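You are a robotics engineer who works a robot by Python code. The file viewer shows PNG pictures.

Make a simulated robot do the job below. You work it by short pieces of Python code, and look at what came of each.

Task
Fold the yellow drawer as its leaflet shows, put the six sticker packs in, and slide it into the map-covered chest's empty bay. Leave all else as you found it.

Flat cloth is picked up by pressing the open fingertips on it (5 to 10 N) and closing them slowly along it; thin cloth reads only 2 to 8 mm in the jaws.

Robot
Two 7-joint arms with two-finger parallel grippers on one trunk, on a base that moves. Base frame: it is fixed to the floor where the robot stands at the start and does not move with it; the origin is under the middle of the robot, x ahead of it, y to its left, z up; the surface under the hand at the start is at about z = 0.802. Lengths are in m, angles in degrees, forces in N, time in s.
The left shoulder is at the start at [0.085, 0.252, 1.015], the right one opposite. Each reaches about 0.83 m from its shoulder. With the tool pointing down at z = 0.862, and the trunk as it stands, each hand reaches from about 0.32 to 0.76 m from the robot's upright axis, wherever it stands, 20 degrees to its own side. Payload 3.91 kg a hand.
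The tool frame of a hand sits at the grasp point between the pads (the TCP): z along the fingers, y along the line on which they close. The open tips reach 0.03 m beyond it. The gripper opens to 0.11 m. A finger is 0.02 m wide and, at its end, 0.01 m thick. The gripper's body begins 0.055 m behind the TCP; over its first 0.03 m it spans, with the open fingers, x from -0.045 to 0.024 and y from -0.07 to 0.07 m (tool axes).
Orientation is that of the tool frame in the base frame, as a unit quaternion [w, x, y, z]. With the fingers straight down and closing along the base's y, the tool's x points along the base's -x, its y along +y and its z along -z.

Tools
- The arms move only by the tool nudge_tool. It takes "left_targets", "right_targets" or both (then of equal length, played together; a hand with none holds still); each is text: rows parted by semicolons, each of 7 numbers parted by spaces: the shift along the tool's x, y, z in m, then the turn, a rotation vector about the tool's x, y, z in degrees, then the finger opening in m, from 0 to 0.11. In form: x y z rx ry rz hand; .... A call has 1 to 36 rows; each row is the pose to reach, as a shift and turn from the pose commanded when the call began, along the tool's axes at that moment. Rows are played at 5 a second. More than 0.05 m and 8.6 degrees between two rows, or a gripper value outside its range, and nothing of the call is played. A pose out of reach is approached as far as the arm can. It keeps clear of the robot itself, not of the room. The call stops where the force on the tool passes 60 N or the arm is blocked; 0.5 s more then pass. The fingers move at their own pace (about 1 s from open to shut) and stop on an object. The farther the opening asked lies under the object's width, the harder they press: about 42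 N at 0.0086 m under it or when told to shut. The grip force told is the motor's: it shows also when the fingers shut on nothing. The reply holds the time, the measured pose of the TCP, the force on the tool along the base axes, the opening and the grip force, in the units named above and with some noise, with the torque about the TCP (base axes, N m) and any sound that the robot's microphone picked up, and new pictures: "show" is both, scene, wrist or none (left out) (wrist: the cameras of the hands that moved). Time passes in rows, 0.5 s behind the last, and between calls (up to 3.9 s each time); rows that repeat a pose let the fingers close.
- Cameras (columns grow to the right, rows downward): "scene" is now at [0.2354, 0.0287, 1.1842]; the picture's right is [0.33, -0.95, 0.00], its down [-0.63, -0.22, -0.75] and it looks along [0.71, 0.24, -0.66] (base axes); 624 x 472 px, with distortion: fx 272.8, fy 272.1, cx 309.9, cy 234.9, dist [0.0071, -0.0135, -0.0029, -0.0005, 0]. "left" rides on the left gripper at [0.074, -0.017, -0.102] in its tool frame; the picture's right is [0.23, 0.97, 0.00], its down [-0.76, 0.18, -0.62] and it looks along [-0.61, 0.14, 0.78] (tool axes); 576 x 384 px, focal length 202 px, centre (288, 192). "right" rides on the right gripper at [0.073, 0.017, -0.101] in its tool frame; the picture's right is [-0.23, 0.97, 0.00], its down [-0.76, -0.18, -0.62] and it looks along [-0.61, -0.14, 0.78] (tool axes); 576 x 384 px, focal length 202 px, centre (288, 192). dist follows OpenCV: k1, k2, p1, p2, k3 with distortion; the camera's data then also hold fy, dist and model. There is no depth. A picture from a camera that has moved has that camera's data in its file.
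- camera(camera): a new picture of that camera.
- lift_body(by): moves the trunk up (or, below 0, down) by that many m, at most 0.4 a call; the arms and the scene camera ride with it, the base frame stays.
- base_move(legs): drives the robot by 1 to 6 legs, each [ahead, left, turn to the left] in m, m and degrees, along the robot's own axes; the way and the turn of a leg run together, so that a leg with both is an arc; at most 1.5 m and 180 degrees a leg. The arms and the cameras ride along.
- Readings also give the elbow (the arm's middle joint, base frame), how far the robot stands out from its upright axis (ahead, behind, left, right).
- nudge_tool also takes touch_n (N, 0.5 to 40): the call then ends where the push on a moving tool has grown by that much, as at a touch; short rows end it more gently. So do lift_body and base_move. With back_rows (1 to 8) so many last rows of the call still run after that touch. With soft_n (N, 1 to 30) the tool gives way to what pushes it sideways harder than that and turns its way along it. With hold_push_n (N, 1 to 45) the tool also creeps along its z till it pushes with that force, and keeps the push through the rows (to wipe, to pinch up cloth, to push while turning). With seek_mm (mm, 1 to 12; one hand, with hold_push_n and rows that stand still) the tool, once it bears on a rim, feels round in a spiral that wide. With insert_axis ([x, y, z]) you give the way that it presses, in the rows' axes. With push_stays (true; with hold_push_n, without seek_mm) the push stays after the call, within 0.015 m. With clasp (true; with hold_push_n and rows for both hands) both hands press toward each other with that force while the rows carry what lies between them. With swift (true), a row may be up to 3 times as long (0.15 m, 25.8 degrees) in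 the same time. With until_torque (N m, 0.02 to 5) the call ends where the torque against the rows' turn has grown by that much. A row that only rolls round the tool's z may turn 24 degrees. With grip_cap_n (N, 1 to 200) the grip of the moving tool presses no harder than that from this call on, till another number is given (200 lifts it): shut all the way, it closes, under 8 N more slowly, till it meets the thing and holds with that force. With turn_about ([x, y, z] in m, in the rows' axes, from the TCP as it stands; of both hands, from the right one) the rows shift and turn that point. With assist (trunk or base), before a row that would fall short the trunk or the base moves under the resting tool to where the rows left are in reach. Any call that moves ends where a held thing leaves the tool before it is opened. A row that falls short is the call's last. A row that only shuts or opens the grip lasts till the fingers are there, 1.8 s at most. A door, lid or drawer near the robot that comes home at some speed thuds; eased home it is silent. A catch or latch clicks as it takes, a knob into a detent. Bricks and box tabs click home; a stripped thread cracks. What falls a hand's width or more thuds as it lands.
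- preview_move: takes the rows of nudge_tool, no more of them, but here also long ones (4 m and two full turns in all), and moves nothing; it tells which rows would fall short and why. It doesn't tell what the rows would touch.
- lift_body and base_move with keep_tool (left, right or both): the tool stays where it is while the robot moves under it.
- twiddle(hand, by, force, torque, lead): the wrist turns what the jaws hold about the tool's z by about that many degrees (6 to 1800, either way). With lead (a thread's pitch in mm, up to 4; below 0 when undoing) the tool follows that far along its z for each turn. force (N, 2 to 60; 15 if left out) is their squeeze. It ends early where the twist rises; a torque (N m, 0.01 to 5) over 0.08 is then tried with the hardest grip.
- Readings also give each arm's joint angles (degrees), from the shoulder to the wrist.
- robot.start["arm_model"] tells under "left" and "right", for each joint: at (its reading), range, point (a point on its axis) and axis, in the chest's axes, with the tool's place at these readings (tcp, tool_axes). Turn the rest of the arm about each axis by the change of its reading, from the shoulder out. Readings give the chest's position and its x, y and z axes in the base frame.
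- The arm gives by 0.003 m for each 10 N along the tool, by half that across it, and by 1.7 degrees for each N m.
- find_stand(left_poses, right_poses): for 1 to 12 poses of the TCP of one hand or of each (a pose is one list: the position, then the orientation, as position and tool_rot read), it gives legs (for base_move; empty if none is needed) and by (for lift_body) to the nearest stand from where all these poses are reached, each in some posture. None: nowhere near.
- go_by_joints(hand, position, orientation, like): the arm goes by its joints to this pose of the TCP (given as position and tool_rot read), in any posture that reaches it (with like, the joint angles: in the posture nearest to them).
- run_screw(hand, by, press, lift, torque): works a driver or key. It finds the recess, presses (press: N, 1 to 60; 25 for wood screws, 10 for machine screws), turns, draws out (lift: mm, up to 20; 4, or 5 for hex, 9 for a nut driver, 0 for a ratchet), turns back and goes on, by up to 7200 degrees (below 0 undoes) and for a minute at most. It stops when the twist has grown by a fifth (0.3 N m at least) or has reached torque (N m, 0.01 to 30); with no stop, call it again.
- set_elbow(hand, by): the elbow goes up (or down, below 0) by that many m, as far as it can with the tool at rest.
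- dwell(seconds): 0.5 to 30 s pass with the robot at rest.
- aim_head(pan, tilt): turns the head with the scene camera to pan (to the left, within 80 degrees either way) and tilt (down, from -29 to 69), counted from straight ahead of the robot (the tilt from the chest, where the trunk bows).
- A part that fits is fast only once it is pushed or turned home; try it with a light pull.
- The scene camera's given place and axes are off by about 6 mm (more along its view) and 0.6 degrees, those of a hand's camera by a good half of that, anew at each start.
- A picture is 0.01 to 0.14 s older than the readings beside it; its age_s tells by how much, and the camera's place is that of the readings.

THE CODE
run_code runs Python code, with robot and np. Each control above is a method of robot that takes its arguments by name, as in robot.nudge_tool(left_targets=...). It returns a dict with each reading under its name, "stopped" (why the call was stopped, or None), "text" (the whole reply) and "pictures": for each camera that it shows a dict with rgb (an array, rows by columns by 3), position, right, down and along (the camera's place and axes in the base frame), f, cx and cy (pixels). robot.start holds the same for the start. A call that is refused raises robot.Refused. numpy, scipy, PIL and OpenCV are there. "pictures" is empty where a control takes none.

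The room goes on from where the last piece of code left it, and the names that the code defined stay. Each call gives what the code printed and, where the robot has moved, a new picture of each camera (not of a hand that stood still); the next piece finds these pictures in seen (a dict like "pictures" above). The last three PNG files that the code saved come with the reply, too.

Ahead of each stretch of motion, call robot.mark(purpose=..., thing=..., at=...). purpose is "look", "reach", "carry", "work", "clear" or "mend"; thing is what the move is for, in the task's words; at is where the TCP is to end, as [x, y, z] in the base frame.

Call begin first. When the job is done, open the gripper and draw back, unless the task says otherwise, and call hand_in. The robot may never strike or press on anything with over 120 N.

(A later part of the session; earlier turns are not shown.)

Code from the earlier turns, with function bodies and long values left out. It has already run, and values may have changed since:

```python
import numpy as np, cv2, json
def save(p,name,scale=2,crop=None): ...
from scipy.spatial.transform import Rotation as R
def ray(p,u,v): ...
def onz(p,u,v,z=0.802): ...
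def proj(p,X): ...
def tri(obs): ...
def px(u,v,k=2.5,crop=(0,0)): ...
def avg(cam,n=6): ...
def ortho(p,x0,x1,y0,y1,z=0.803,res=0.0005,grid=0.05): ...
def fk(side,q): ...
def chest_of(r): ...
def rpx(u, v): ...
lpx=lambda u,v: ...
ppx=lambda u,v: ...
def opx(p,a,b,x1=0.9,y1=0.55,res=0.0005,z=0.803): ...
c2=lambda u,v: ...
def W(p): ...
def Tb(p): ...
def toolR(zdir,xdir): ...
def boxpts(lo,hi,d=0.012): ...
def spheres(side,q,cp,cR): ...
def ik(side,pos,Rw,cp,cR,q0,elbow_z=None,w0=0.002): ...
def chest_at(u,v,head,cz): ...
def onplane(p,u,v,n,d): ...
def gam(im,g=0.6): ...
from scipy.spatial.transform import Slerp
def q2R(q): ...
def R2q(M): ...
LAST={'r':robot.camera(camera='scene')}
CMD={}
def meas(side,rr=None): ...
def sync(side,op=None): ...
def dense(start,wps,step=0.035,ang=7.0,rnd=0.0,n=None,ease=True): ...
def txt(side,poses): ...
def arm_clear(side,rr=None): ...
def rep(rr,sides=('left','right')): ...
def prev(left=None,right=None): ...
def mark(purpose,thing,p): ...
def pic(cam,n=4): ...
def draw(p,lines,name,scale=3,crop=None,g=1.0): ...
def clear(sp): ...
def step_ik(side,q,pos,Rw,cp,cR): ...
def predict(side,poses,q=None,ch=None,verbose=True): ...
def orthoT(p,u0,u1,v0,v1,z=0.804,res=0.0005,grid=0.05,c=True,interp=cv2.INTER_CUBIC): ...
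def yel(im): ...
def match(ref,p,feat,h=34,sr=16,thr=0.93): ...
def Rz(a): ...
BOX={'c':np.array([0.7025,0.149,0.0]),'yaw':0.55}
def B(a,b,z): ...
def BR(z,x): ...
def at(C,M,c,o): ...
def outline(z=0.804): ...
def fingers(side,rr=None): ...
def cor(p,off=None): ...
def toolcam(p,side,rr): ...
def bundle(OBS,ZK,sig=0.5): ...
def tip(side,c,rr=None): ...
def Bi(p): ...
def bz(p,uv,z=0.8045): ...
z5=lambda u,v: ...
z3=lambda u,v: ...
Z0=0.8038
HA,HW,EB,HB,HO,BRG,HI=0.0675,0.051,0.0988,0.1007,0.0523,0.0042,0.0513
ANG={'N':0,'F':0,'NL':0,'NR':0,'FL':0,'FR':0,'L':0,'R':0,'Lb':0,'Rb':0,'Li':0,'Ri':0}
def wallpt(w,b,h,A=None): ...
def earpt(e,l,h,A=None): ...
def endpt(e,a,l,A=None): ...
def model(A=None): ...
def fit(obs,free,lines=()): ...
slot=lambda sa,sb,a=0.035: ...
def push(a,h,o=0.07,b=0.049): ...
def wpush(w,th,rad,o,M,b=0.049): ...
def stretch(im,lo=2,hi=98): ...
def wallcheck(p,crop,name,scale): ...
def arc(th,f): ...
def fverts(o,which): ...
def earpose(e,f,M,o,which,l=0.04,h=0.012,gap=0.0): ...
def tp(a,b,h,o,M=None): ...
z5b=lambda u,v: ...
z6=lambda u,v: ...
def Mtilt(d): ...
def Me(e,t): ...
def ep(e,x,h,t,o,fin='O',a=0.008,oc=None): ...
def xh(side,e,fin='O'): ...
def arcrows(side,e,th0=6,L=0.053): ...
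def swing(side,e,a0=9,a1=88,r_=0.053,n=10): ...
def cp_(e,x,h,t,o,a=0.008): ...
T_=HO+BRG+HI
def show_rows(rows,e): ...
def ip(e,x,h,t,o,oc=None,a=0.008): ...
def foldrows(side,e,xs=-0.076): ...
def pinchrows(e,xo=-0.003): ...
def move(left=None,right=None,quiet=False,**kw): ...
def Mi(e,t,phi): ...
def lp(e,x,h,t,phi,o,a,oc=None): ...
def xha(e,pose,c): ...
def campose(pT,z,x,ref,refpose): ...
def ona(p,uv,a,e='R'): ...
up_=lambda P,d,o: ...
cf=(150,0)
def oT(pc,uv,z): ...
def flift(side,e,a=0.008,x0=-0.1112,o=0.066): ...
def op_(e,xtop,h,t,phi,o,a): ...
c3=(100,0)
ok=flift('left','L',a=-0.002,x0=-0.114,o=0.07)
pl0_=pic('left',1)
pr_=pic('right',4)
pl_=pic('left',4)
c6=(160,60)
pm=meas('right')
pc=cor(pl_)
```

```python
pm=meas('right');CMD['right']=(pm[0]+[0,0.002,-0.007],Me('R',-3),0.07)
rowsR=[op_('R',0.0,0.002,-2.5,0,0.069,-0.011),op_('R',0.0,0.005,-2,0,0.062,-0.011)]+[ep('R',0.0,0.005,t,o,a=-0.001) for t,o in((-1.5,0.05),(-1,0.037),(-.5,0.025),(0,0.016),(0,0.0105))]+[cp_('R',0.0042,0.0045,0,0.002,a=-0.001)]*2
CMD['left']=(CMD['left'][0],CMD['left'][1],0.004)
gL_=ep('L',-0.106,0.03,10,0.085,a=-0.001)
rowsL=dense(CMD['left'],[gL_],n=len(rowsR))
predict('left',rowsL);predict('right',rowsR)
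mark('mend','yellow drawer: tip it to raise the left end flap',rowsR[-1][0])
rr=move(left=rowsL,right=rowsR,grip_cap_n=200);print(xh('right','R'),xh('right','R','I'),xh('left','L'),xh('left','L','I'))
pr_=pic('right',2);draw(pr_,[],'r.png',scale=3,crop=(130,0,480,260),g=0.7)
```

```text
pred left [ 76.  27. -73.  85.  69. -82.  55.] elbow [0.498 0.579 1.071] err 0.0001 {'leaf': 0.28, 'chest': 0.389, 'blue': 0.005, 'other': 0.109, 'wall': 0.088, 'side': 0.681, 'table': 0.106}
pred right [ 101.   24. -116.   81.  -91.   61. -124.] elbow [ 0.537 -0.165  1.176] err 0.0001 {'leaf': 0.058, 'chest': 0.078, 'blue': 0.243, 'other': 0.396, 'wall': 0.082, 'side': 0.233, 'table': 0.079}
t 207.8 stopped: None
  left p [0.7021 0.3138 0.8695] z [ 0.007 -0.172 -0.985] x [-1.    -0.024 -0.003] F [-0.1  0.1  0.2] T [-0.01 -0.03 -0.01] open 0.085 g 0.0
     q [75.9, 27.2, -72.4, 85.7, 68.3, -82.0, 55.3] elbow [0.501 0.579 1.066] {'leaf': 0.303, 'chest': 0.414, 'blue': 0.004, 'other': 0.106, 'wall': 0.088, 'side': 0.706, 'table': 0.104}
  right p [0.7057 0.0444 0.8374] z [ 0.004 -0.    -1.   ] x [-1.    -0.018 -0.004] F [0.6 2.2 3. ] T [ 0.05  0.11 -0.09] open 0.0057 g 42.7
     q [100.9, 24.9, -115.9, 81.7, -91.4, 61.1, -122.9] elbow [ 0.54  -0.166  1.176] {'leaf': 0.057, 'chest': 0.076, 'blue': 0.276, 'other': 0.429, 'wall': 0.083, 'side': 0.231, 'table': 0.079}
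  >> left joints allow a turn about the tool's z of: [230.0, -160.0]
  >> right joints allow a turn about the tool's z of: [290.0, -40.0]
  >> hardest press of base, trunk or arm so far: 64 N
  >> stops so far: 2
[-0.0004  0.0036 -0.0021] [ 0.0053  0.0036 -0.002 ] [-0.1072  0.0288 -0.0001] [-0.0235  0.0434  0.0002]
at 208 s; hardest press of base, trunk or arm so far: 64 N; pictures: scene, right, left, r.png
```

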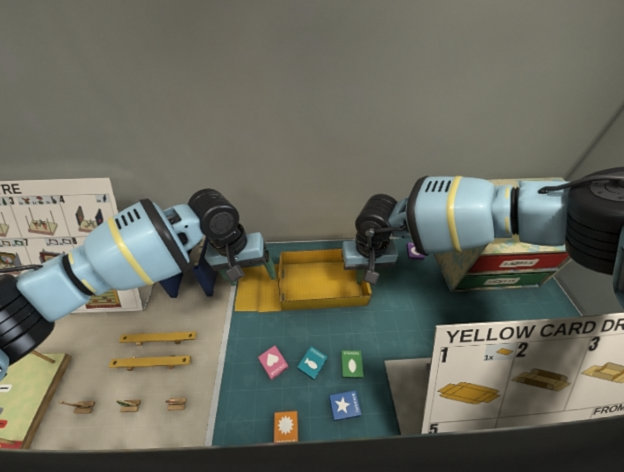

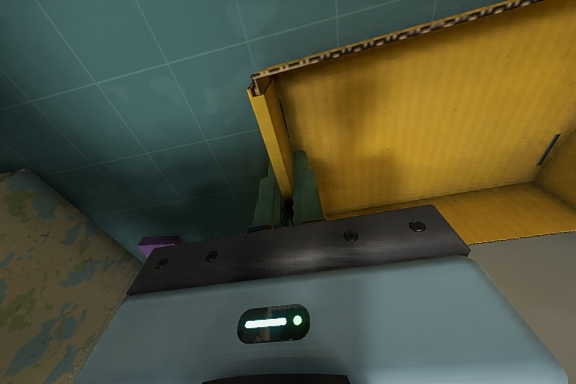

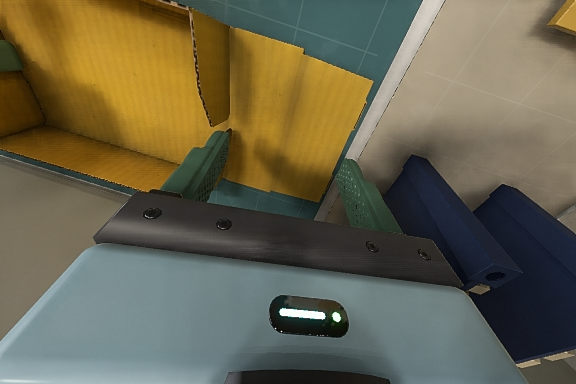

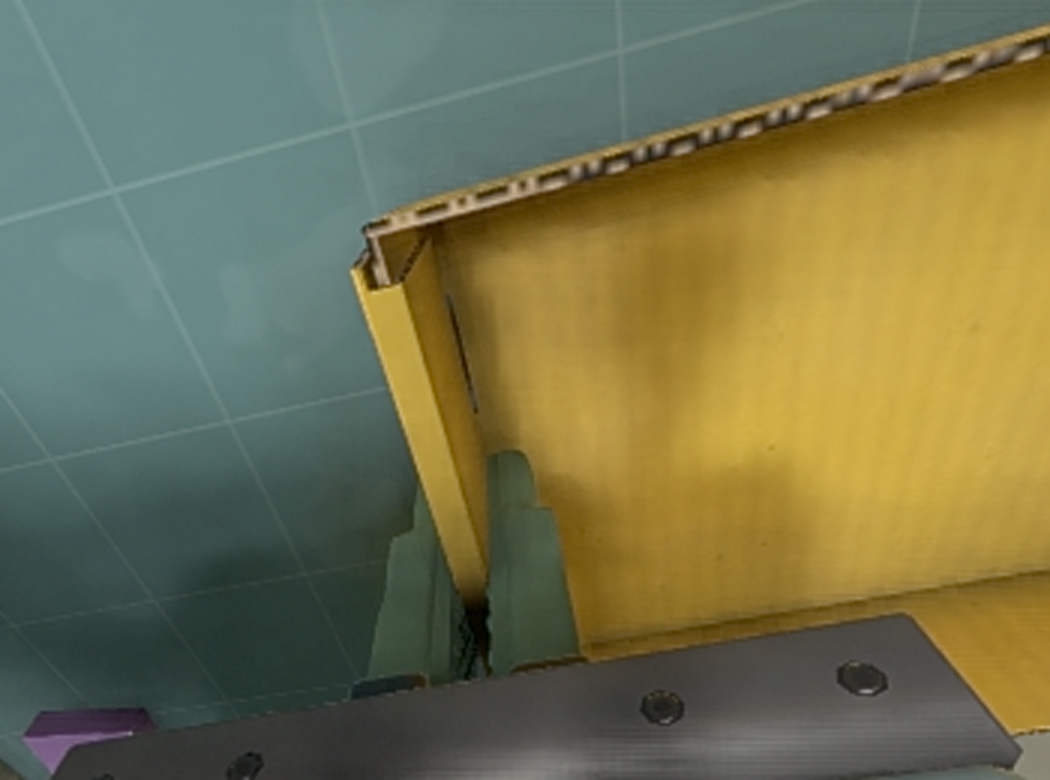

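```python
sync('right',0.0);pR0=CMD['right'];piv=B(0,-HB,Z0-0.00075);ax_=Rz(BOX['yaw'])@np.array([1,0,0]);sh=Rz(BOX['yaw'])@np.array([0,-0.012,0])
def tipped(t,s=1.0,dz=0):
    Q=R.from_rotvec(ax_*np.radians(t)).as_matrix();return (piv+Q@(pR0[0]-piv)+sh*s+[0,0,dz],Q@pR0[1],0.0)
rowsR=[tipped(5*s,s,0.0005) for s in(0.1,0.35,0.65,0.9,1,1,1)]
rowsL=[ep('L',x,h,10,0.085,a=-0.001) for x,h in((-.106,.03),(-.106,.03),(-.106,.028),(-.105,.024),(-.104,.018),(-.103,.013),(-.103,.0115))]
rr=move(left=rowsL,right=rowsR);print(xh('left','L'),xh('left','L','I'))
BOX['c']=BOX['c']+sh
pl_=pic('left',4);draw(pl_,fingers('left'),'l.png',scale=3,crop=(100,0,450,260),g=0.8)
ps_=pic('scene',4);draw(ps_,[],'s.png',scale=5,crop=(200,200,420,340),g=0.7)
```

```text
t 209.6 stopped: None
  left p [0.7015 0.309  0.8503] z [ 0.007 -0.172 -0.985] x [-1.    -0.024 -0.003] F [0.4 0.4 0.1] T [-0.01  0.   -0.01] open 0.085 g 0.1
     q [74.5, 26.1, -73.0, 83.6, 67.1, -80.3, 54.5] elbow [0.5   0.571 1.061] {'leaf': 0.305, 'chest': 0.41, 'blue': -0.0, 'other': 0.105, 'wall': 0.088, 'side': 0.702, 'table': 0.085}
  right p [0.7067 0.0293 0.8372] z [ 0.     0.084 -0.996] x [-1.    -0.022 -0.002] F [-0.2  1.2  2.4] T [ 0.03  0.03 -0.04] open 0.0057 g 41.9
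     q [99.8, 29.4, -114.2, 82.8, -89.6, 58.1, -127.7] elbow [ 0.528 -0.193  1.17 ] {'leaf': 0.052, 'chest': 0.052, 'blue': 0.299, 'other': 0.452, 'wall': 0.083, 'side': 0.207, 'table': 0.075}
  >> left joints allow a turn about the tool's z of: [230.0, -160.0]
  >> right joints allow a turn about the tool's z of: [300.0, -40.0]
  >> hardest press of base, trunk or arm so far: 64 N
  >> stops so far: 2
[-0.1024  0.0096 -0.0008] [-0.0187  0.0242 -0.0005]
at 210 s; hardest press of base, trunk or arm so far: 64 N; pictures: scene, right, left, l.png, s.png
```

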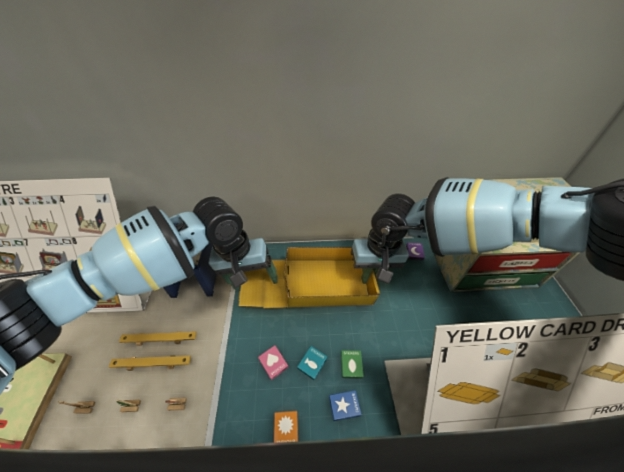

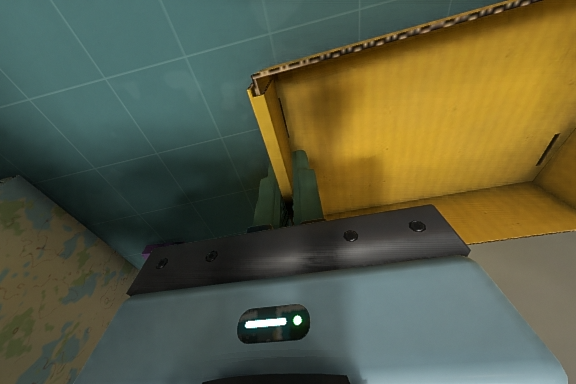

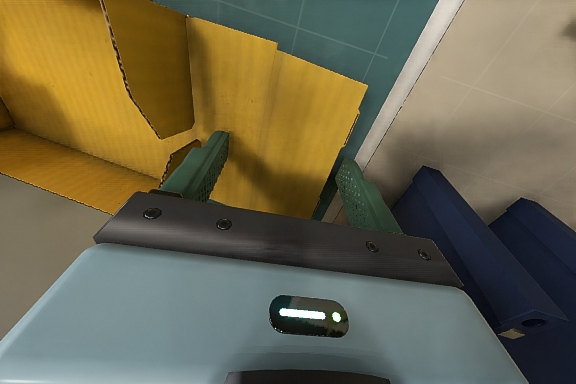

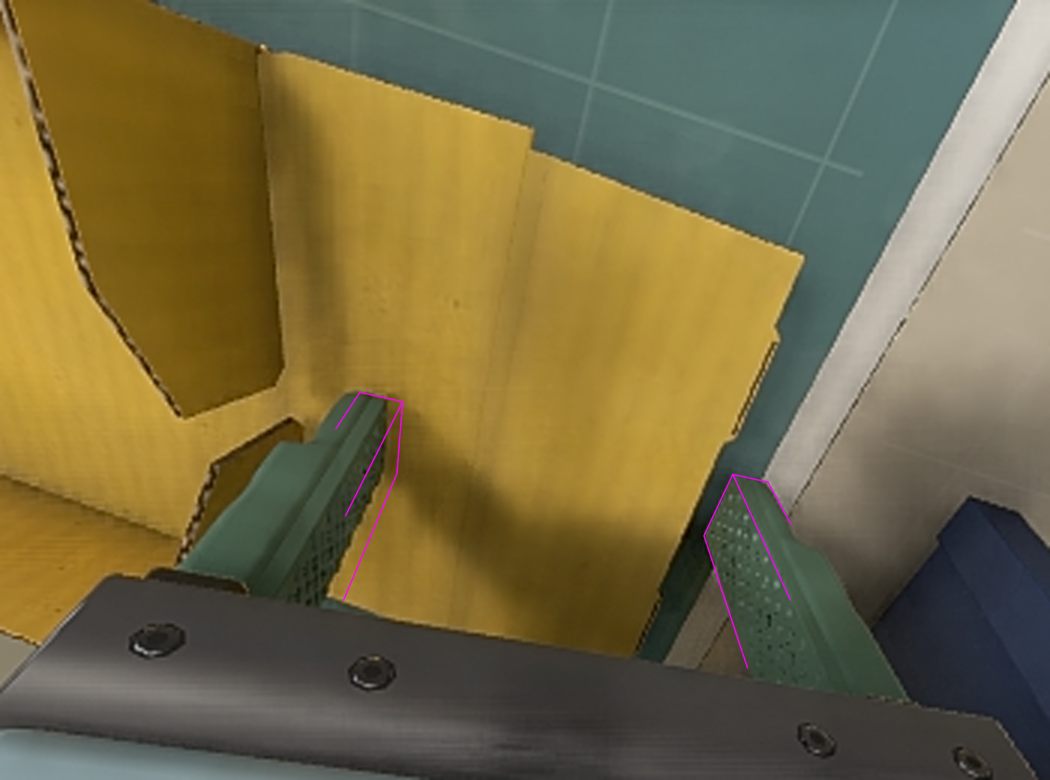

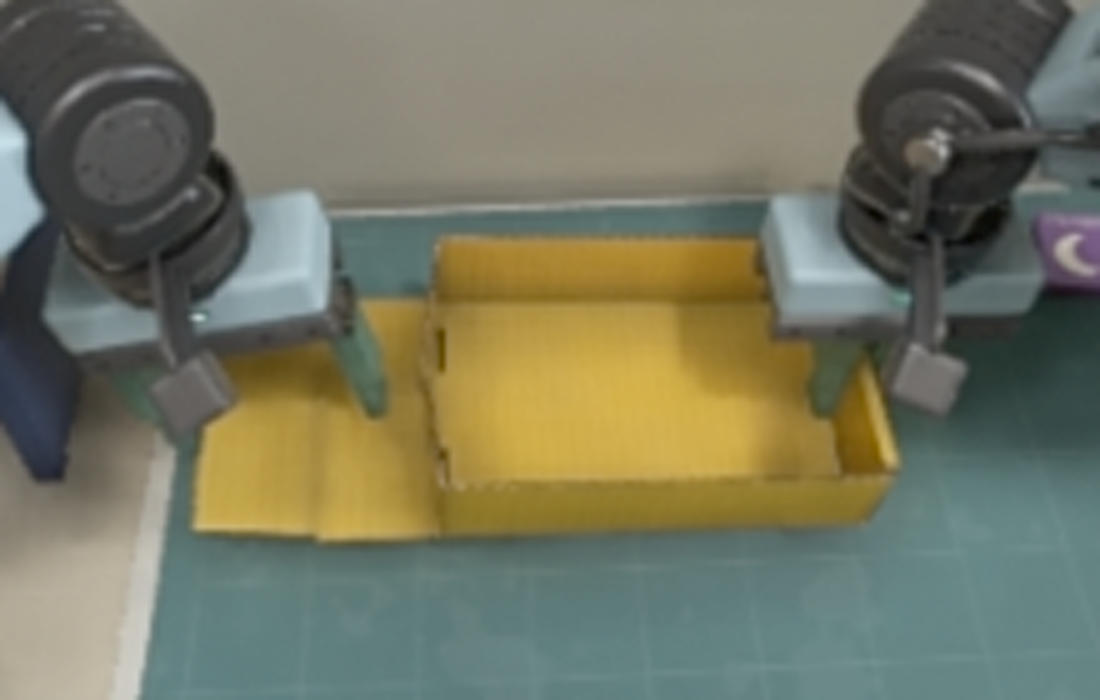

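```python
print('far tab',ona(pl_,px(660,590,3,c3),0.0208,'L'),'near tab',ona(pl_,px(724,445,3,c3),-0.0227,'L'))
print('scene near tip',ona(ps_,px(193,530,5,(200,200)),-0.0626,'L'),'outer n',ona(ps_,px(318,542,5,(200,200)),-0.0687,'L'))
X,res=tri([(cor(pl_),*px(804,257,3,c3)),(cor(ps_),*px(193,530,5,(200,200)))]);q=Bi(Tb(X));print(q[0],HB-q[1],q[2]-Z0,res)
X,res=tri([(cor(pl_),*px(533,128,3,c3)),(cor(ps_),*px(318,542,5,(200,200)))]);q=Bi(Tb(X));print(q[0],HB-q[1],q[2]-Z0,res)
print(xh('left','L'),xh('left','L','I'))
```

```text
far tab [-0.1063  0.0247] near tab [-0.1064  0.0226]
scene near tip [-0.1068  0.0275] outer n [-0.0519  0.0206]
-0.0635919741904926 -0.10527515965556415 0.029274322092212146 [0.001 0.001]
-0.07000749974282834 -0.05094373391332445 0.023908592644977356 [0.0006 0.0006]
[-0.1144  0.0096 -0.0008] [-0.0307  0.0242 -0.0005]
at 210 s; hardest press of base, trunk or arm so far: 64 N; pictures: none, as the robot has not moved
```

```python
sync('left',0.085)
Ls=[(-.111,.011,.079),(-.105,.012,.072),(-.1005,.012,.070),(-.099,.012,.070),
    (-.0985,.012,.070),(-.097,.0122,.070),(-.095,.0126,.067),(-.0925,.0135,.063),(-.0905,.015,.059),
    (-.087,.019,.054),(-.082,.024,.048),(-.076,.029,.042),(-.070,.033,.036),(-.067,.034,.032)]
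rowsL=[ep('L',x,h,t,o,a=-0.001) for (x,h,o),t in zip(Ls,[10]*9+[9,8,7,5.5,4.5])]
rowsR=[tipped(t,1,dz) for t,dz in[(5,.0005)]*4+[(4.3,.0005),(3,.0003),(1.7,0),(.5,-.0005),(-0.2,-.001)]]
show_rows(rowsL,'L')
mark('work','yellow drawer: left end wall',rowsL[-1][0])
rr=move(left=rowsL,right=rowsR);print(xh('left','L'),xh('left','L','I'))
pl_=pic('left',4);draw(pl_,[],'l.png',scale=3,crop=(100,0,450,260),g=0.8)
ps_=pic('scene',4);draw(ps_,[],'s.png',scale=5,crop=(200,200,420,340),g=0.7)
```

```text
O -0.1110 0.0110 | I -0.0332 0.0247 | o 0.0790 tilt 10.0
O -0.1050 0.0120 | I -0.0341 0.0245 | o 0.0720 tilt 10.0
O -0.1005 0.0120 | I -0.0316 0.0242 | o 0.0700 tilt 10.0
O -0.0990 0.0120 | I -0.0301 0.0242 | o 0.0700 tilt 10.0
O -0.0985 0.0120 | I -0.0296 0.0242 | o 0.0700 tilt 10.0
O -0.0970 0.0122 | I -0.0281 0.0244 | o 0.0700 tilt 10.0
O -0.0950 0.0126 | I -0.0290 0.0242 | o 0.0670 tilt 10.0
O -0.0925 0.0135 | I -0.0305 0.0244 | o 0.0630 tilt 10.0
O -0.0905 0.0150 | I -0.0324 0.0252 | o 0.0590 tilt 10.0
O -0.0870 0.0190 | I -0.0337 0.0274 | o 0.0540 tilt 9.0
O -0.0820 0.0240 | I -0.0345 0.0307 | o 0.0480 tilt 8.0
O -0.0760 0.0290 | I -0.0343 0.0341 | o 0.0420 tilt 7.0
O -0.0700 0.0330 | I -0.0342 0.0365 | o 0.0360 tilt 5.5
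O -0.0670 0.0340 | I -0.0351 0.0365 | o 0.0320 tilt 4.5
t 212.7 stopped: None
  left p [0.702  0.2849 0.8697] z [ 0.001 -0.082 -0.997] x [-1.    -0.018  0.   ] F [-1.2  1.4  0.3] T [ 0.01 -0.01 -0.02] open 0.0324 g 0.6
     q [78.4, 21.4, -75.5, 82.3, 66.3, -85.6, 58.7] elbow [0.517 0.544 1.077] {'leaf': 0.272, 'chest': 0.378, 'blue': 0.037, 'other': 0.131, 'wall': 0.087, 'side': 0.67, 'table': 0.11}
  right p [0.7072 0.0298 0.8371] z [ 0.004 -0.008 -1.   ] x [-1.    -0.018 -0.004] F [ 0.6 -5.4  5.4] T [-0.15 -0.16 -0.06] open 0.0057 g 42.3
     q [100.9, 26.5, -116.1, 81.9, -91.8, 61.4, -124.0] elbow [ 0.532 -0.176  1.177] {'leaf': 0.057, 'chest': 0.066, 'blue': 0.291, 'other': 0.444, 'wall': 0.082, 'side': 0.221, 'table': 0.078}
  >> left joints allow a turn about the tool's z of: [230.0, -150.0]
  >> right joints allow a turn about the tool's z of: [290.0, -40.0]
  >> hardest press of base, trunk or arm so far: 64 N
  >> stops so far: 2
[-0.0673  0.0347 -0.0007] [-0.035   0.0373 -0.0009]
at 213 s; hardest press of base, trunk or arm so far: 64 N; pictures: scene, right, left, l.png, s.png
```

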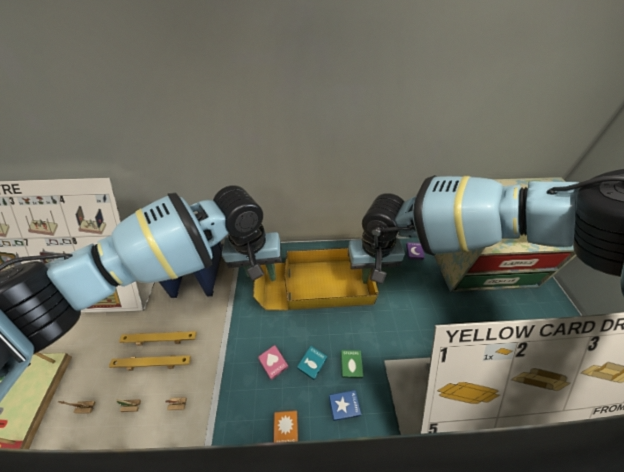

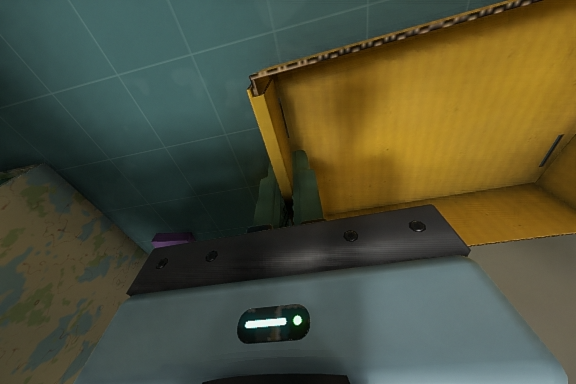

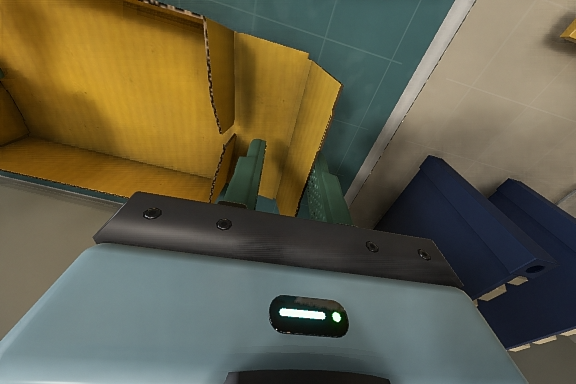

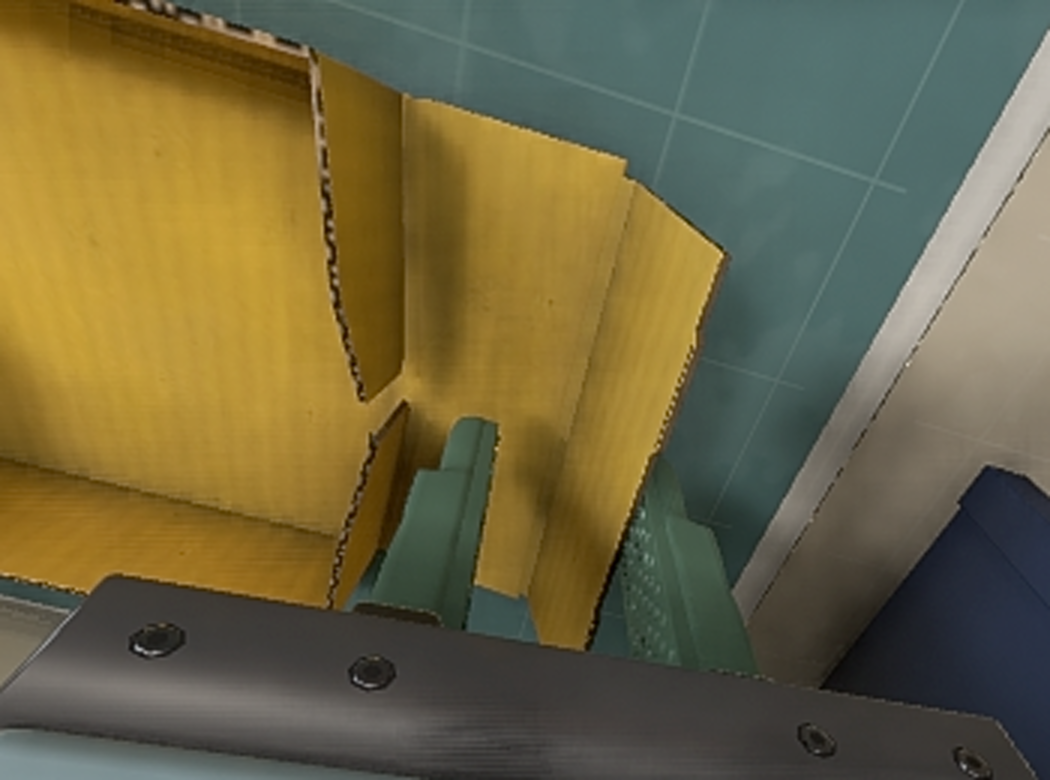

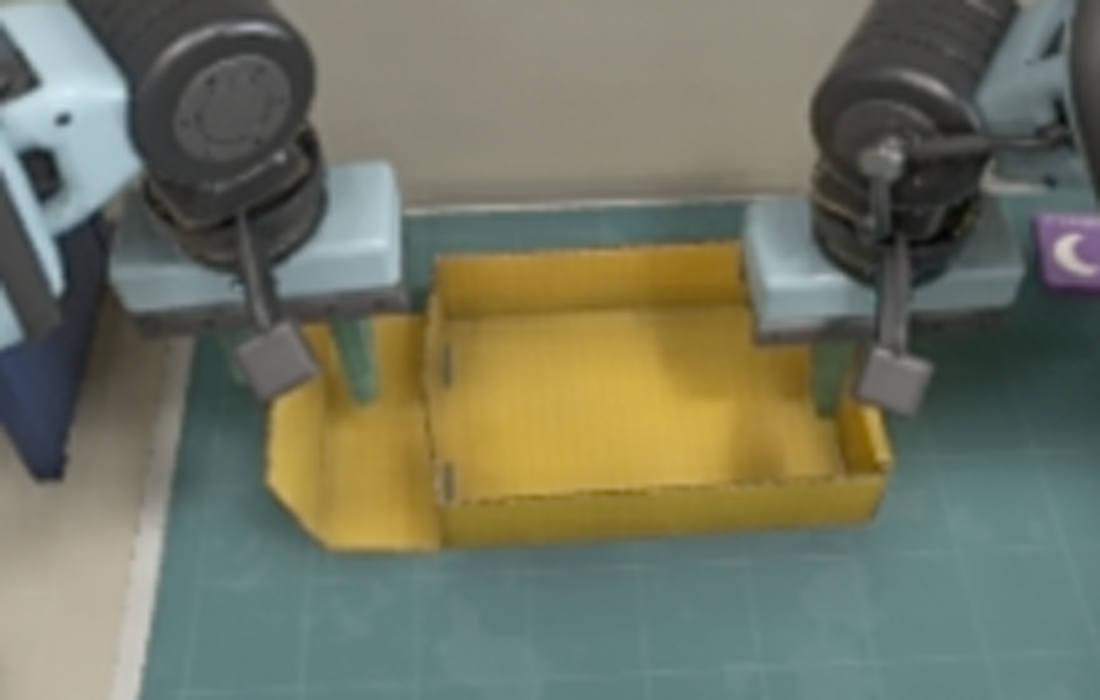

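```python
ANG.update(L=5,Lb=35,Li=33);cs2=(200,200)
obs=[(pl_,px(405,95,3,c3),lambda:endpt('L',-.067,0)),(pl_,px(627,159,3,c3),lambda:endpt('L',-.067,HO)),(pl_,px(526,598,3,c3),lambda:endpt('L',.067,HO)),(pl_,px(727,254,3,c3),lambda:endpt('L',-.0615,T_)),
     (ps_,px(327,548,5,cs2),lambda:endpt('L',-.067,HO)),(ps_,px(266,483,5,cs2),lambda:endpt('L',-.0615,T_)),(ps_,px(440,549,5,cs2),lambda:endpt('L',-.067,0))]
fit(obs,['u','v','yaw','L','Li'])
print(xh('left','L'),xh('left','L','I'),xh('right','R'))
draw(pl_,model(),'l.png',scale=3,crop=(100,0,450,260),g=0.8)
```

```text
{'u': 708.9, 'v': 128.1, 'yaw': 2.2, 'L': 10.3, 'Li': 26.0} res [ 2.   1.5 -1.   0.5 -1.6 -0.2  0.5 -1.5  0.6  0.2  0.9  0.5  0.8  0.1]
[-0.07    0.0347 -0.0007] [-0.0377  0.0373 -0.0013] [-0.0006  0.0033 -0.0053]
at 213 s; hardest press of base, trunk or arm so far: 64 N; pictures: l.png
```

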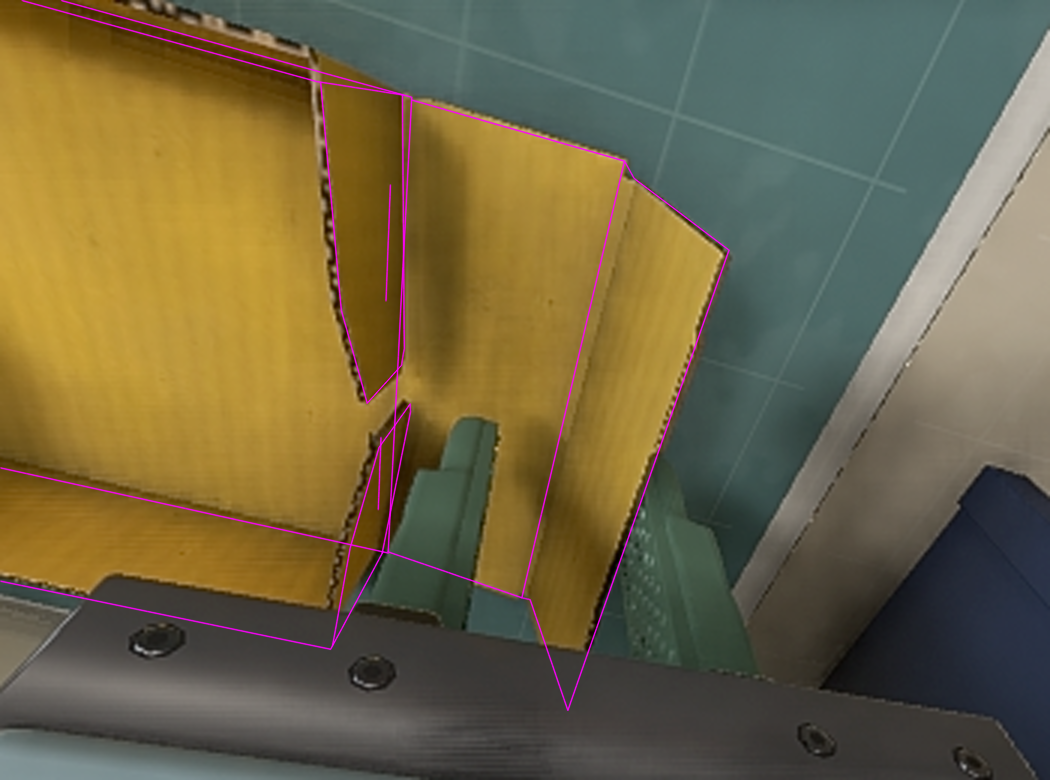

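```python
Lc=B(0,HB,0);BOX['yaw']=1.7;BOX['c']=Lc-Rz(1.7)@np.array([0,HB,0])
rows=[cp_('L',-0.054,0.0365,3.5,0.018,a=0.0),cp_('L',-0.0535,0.037,2.5,0.005,a=0.0),cp_('L',-0.0535,0.037,2.5,0.0,a=0.0),cp_('L',-0.0535,0.037,2.5,0.0,a=0.0)]
rr=move(left=rows);print(xh('left','L'))
if 0.0005<rr['left_opening']<0.004:
    rows=swing('left','L',a0=8,a1=88,r_=0.0537)
    rr=move(left=rows);print(xh('left','L'));rep(rr,['right'])
    ANG.update(L=88,Lb=2,Li=2)
    pl_=pic('left',2);draw(pl_,model(),'l0.png',scale=3,crop=(100,0,450,260),g=0.8)
```

```text
t 213.9 stopped: None
  left p [0.702  0.2854 0.8718] z [-0.001 -0.038 -0.999] x [-1.    -0.022  0.002] F [-1.3  5.6  1.3] T [ 0.27 -0.01 -0.16] open 0.0005 g 40.6
     q [79.4, 20.2, -76.4, 81.2, 65.7, -87.7, 59.3] elbow [0.519 0.538 1.079] {'leaf': 0.269, 'chest': 0.375, 'blue': 0.041, 'other': 0.138, 'wall': 0.086, 'side': 0.667, 'table': 0.114}
  >> left_mean force: [-1.34, 5.35, 1.02]
  >> right_mean force: [-0.07, -4.98, 5.29]
  >> left joints allow a turn about the tool's z of: [230.0, -150.0]
  >> hardest press of base, trunk or arm so far: 64 N
  >> stops so far: 2
[-0.0559  0.038  -0.0015]
at 214 s; hardest press of base, trunk or arm so far: 64 N; pictures: scene, left
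```

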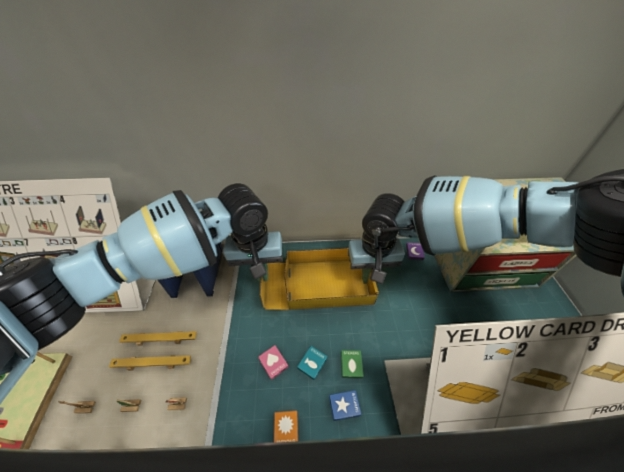

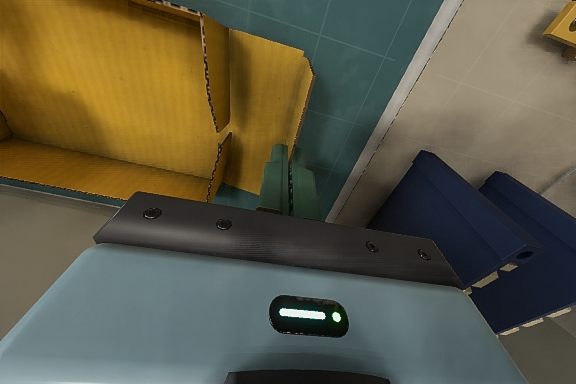

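```python
def swing2(side,e,a0=8,a1=88,r_=0.0537,n=10,xe=-0.002):
    sb=1 if e=='L' else -1;inw=Rz(BOX['yaw'])@np.array([0,-sb,0]);p,M=meas(side);T0=p+M@[0,0,.03];rows=[];t0=np.radians(a0);t1=np.radians(a1)
    x0=HB-sb*Bi(T0)[1];rx=(xe-x0)/(np.cos(t0)-np.cos(t1))
    sl=Slerp([0,1],R.from_matrix([CMD[side][1],Me(e,-2)]))
    w=np.ones(n);w[0]=.4;w[1]=.8;w[-1]=.4;w[-2]=.8
    for s in np.cumsum(w)/w.sum():
        s=min(s,1);t=np.radians(a0+(a1-a0)*s);rows.append(at(T0+inw*rx*(np.cos(t0)-np.cos(t))+[0,0,r_*(np.sin(t)-np.sin(t0))],sl(s).as_matrix(),(0,0,.03),0.0))
    return rows
rows=swing2('left','L');show_rows(rows,'L')
rr=move(left=rows);print(xh('left','L'));rep(rr,['right'])
ANG.update(L=88,Lb=2,Li=2)
pl_=pic('left',2);draw(pl_,[],'l0.png',scale=3,crop=(100,0,450,260),g=0.8)
F=Tb(rr['left_contact_force'])
if not rr['stopped'] and np.linalg.norm(F)<15:
    p,M=meas('left');h0=xh('left','L')[1]
    CMD['left']=(CMD['left'][0],CMD['left'][1],0.0)
    r1=[cp_('L',-0.002,h0,-2,0.014,a=0.0),cp_('L',-0.002,h0+0.002,-1,0.014,a=0.0)]
    wps=[cp_('L',-0.005,0.111,2,0.014,a=0.0),cp_('L',-0.02,0.118,5,0.014,a=0.0),cp_('L',-0.068,0.108,10,0.014,a=0.002)]
    rows=r1+dense(r1[-1],wps,step=0.018,ang=5,rnd=0.005)
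    mark('reach','yellow drawer: left inner wall',rows[-1][0])
    rr=move(left=rows);print(xh('left','L'),xh('left','L','I'))
    ANG.update(L=42,Lb=12,Li=19)
    pl_=pic('left');draw(pl_,model(),'l.png',scale=3,crop=(100,0,450,260),g=0.8)
    ps_=pic('scene',4);draw(ps_,model(),'s.png',scale=5,crop=(200,200,420,340),g=0.7)
```

```text
O -0.0550 0.0415 | I -0.0550 0.0415 | o 0.0000 tilt 2.3
O -0.0530 0.0484 | I -0.0530 0.0484 | o 0.0000 tilt 1.9
O -0.0492 0.0565 | I -0.0492 0.0565 | o 0.0000 tilt 1.3
O -0.0440 0.0640 | I -0.0440 0.0640 | o 0.0000 tilt 0.8
O -0.0376 0.0705 | I -0.0376 0.0705 | o 0.0000 tilt 0.2
O -0.0302 0.0759 | I -0.0302 0.0759 | o 0.0000 tilt -0.3
O -0.0219 0.0800 | I -0.0219 0.0800 | o 0.0000 tilt -0.8
O -0.0131 0.0828 | I -0.0131 0.0828 | o 0.0000 tilt -1.4
O -0.0057 0.0840 | I -0.0057 0.0840 | o 0.0000 tilt -1.8
O -0.0020 0.0842 | I -0.0020 0.0842 | o 0.0000 tilt -2.0
t 216.2 stopped: None
  left p [0.7043 0.231  0.9189] z [-0.003  0.032 -0.999] x [-1.    -0.024  0.002] F [-0.6  2.1 -0.1] T [ 0.11  0.   -0.08] open 0.0005 g 41.0
     q [84.4, 10.8, -76.2, 76.8, 66.1, -95.5, 64.0] elbow [0.54  0.485 1.1  ] {'leaf': 0.21, 'chest': 0.315, 'blue': 0.118, 'other': 0.194, 'wall': 0.085, 'side': 0.607, 'table': 0.16}
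  >> left joints allow a turn about the tool's z of: [240.0, -120.0]
  >> hardest press of base, trunk or arm so far: 64 N
  >> stops so far: 2
[-0.0035  0.0851 -0.0008]
t 216.2 stopped: None
  right p [0.7075 0.0312 0.8367] z [ 0.004 -0.    -1.   ] x [-1.    -0.022 -0.004] F [-0.5 -1.9  5.2] T [0.03 0.08 0.06] open 0.0057 g 42.1
     q [100.8, 26.5, -115.9, 81.9, -91.6, 61.2, -124.2] elbow [ 0.534 -0.174  1.175] {'leaf': 0.056, 'chest': 0.066, 'blue': 0.29, 'other': 0.443, 'wall': 0.082, 'side': 0.222, 'table': 0.079}
  >> left joints allow a turn about the tool's z of: [240.0, -120.0]
  >> hardest press of base, trunk or arm so far: 64 N
  >> stops so far: 2
t 218.6 stopped: None
  left p [0.7063 0.3017 0.9421] z [ 0.001 -0.175 -0.985] x [-1.    -0.028  0.004] F [0.  0.3 0.3] T [ 0.01 -0.03  0.02] open 0.0137 g 0.1
     q [81.4, 26.6, -68.8, 88.9, 72.7, -89.7, 58.6] elbow [0.514 0.578 1.098] {'leaf': 0.285, 'chest': 0.405, 'blue': 0.067, 'other': 0.126, 'wall': 0.083, 'side': 0.697, 'table': 0.176}
  >> left joints allow a turn about the tool's z of: [230.0, -130.0]
  >> hardest press of base, trunk or arm so far: 64 N
  >> stops so far: 2
[-0.0744  0.1076  0.0033] [-0.0609  0.11    0.0033]
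at 219 s; hardest press of base, trunk or arm so far: 64 N; pictures: scene, left, l0.png, l.png, s.png
```

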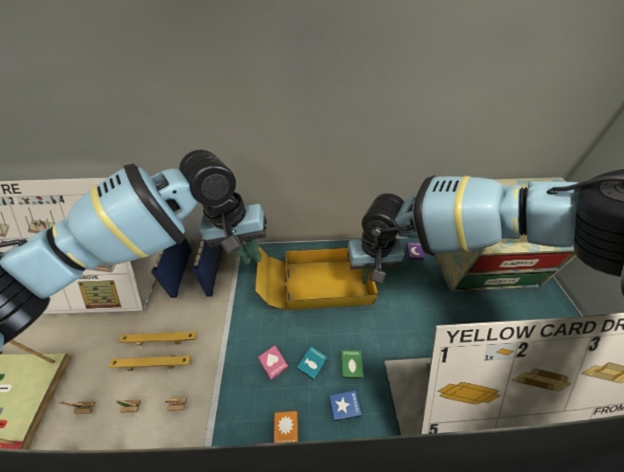

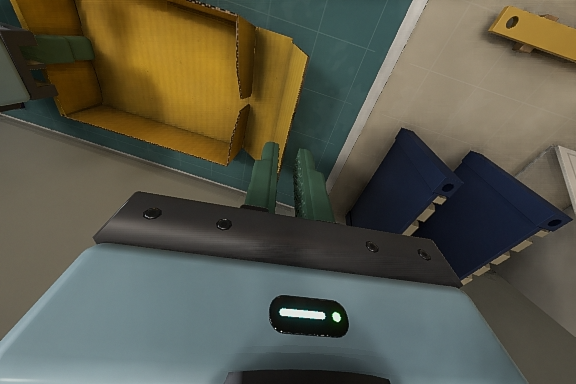

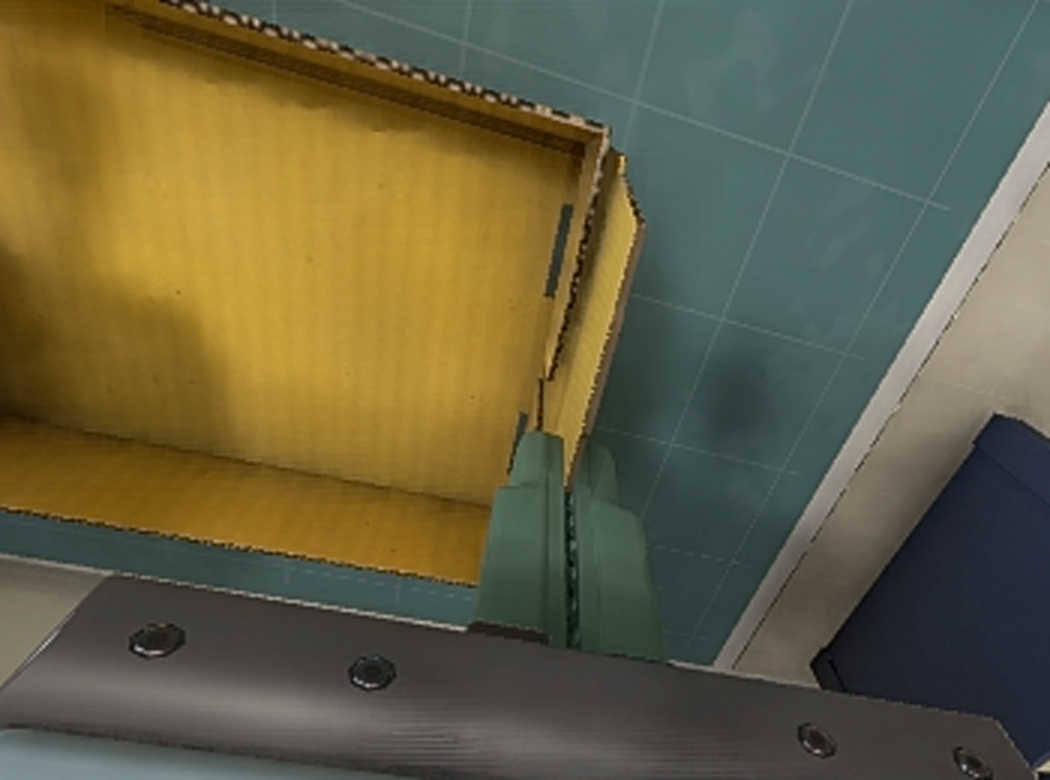

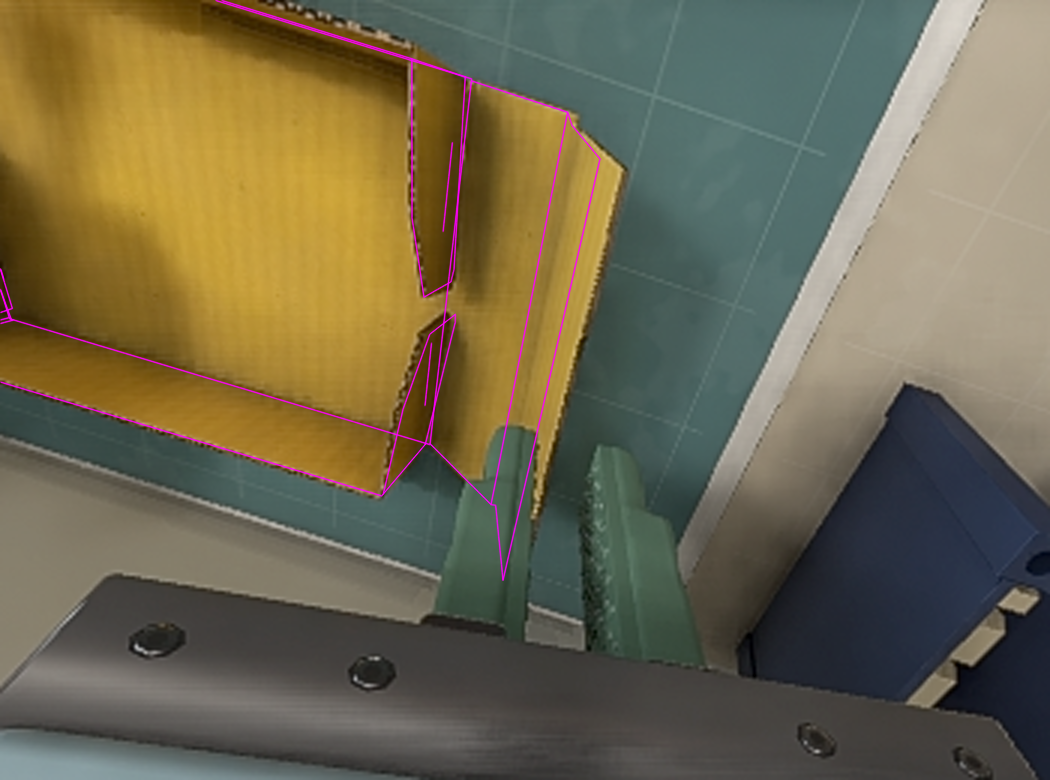

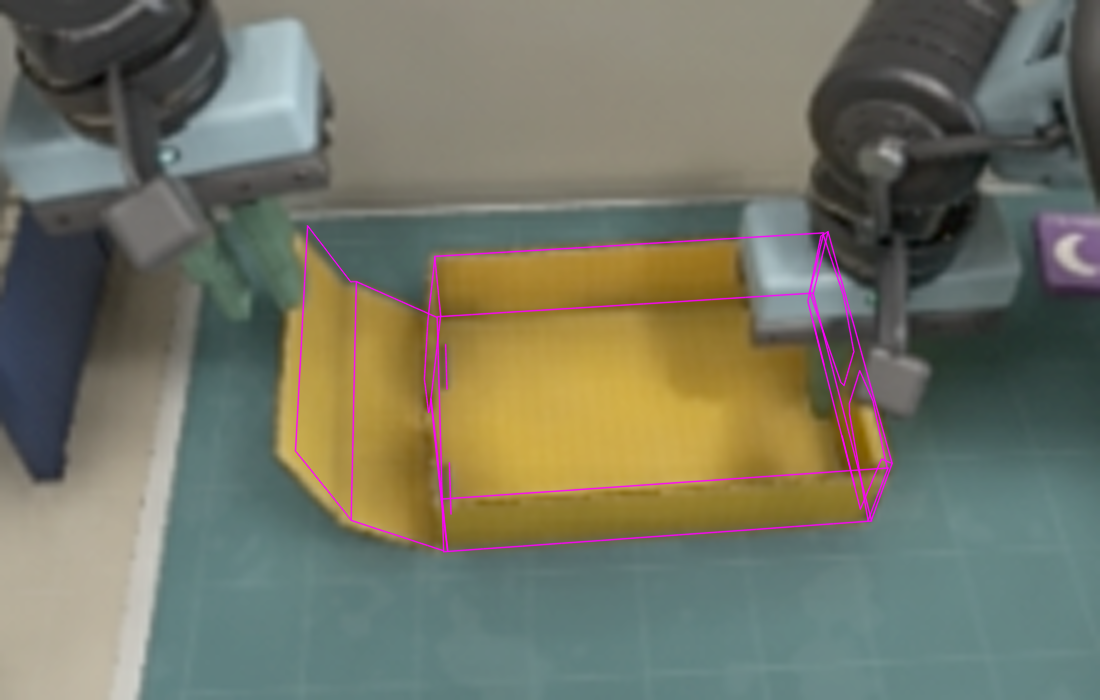

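```python
obs=[(pl_,px(627,170,3,c3),lambda:endpt('L',-.0615,T_)),(pl_,px(578,116,3,c3),lambda:endpt('L',-.067,HO)),(ps_,px(277,455,5,cs2),lambda:endpt('L',-.0615,T_)),(ps_,px(345,525,5,cs2),lambda:endpt('L',-.067,HO))]
fit(obs,['L','Li']);q_=endpt('L',0,T_);xt=HB-q_[1];print(xt,q_[2]-Z0)
e='L';xs=xt-0.019;aa=0.006
wps=[ip(e,xs+0.002,0.097,11,0.014,a=aa),ip(e,xs,0.072,12,0.014,a=aa),ip(e,xs+0.022,0.067,13,0.018,a=aa),ip(e,-0.025,0.074,15,0.036,a=aa),ip(e,0.006,0.074,15,0.05,a=aa),ip(e,0.024,0.066,15,0.05,a=aa),ip(e,0.030,0.056,15,0.047,a=aa)]
A_=dense(CMD['left'],wps,step=0.013,ang=5,rnd=0.004);predict('left',A_)
mark('work','yellow drawer: left inner wall',ip(e,0.004,0.011,-10,0.016)[0])
rr=move(left=A_);print(xh('left','L'),xh('left','L','I'))
pl_=pic('left');draw(pl_,[],'l.png',scale=3,crop=(100,0,450,260),g=0.8)
pr_=pic('right');draw(pr_,[],'r.png',scale=2,g=0.8)
```

```text
{'L': 37.4, 'Li': 19.6} res [ 0.6 -1.3 -0.1 -0.4  0.8  0.5  0.1 -0.2]
-0.06272191312683555 0.08281619785697891
pred left [ 77.  17. -71.  79.  68. -80.  58.] elbow [0.518 0.521 1.065] err 0.0001 {'leaf': 0.243, 'chest': 0.339, 'blue': 0.023, 'other': 0.108, 'wall': 0.079, 'side': 0.631, 'table': 0.112}
t 221.8 stopped: None
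  left p [0.7125 0.2305 0.8836] z [ 0.005 -0.26  -0.966] x [-1.    -0.026  0.002] F [-0.7  1.6  1.8] T [-0.04 -0.01  0.  ] open 0.0475 g 0.0
     q [76.9, 16.7, -70.7, 78.4, 68.6, -80.5, 57.2] elbow [0.518 0.521 1.065] {'leaf': 0.245, 'chest': 0.34, 'blue': 0.076, 'other': 0.146, 'wall': 0.078, 'side': 0.632, 'table': 0.113}
  >> left joints allow a turn about the tool's z of: [230.0, -140.0]
  >> hardest press of base, trunk or arm so far: 64 N
  >> stops so far: 2
[-0.0167  0.0447  0.0074] [0.0292 0.057  0.0073]
at 222 s; hardest press of base, trunk or arm so far: 64 N; pictures: scene, left, l.png, r.png
```

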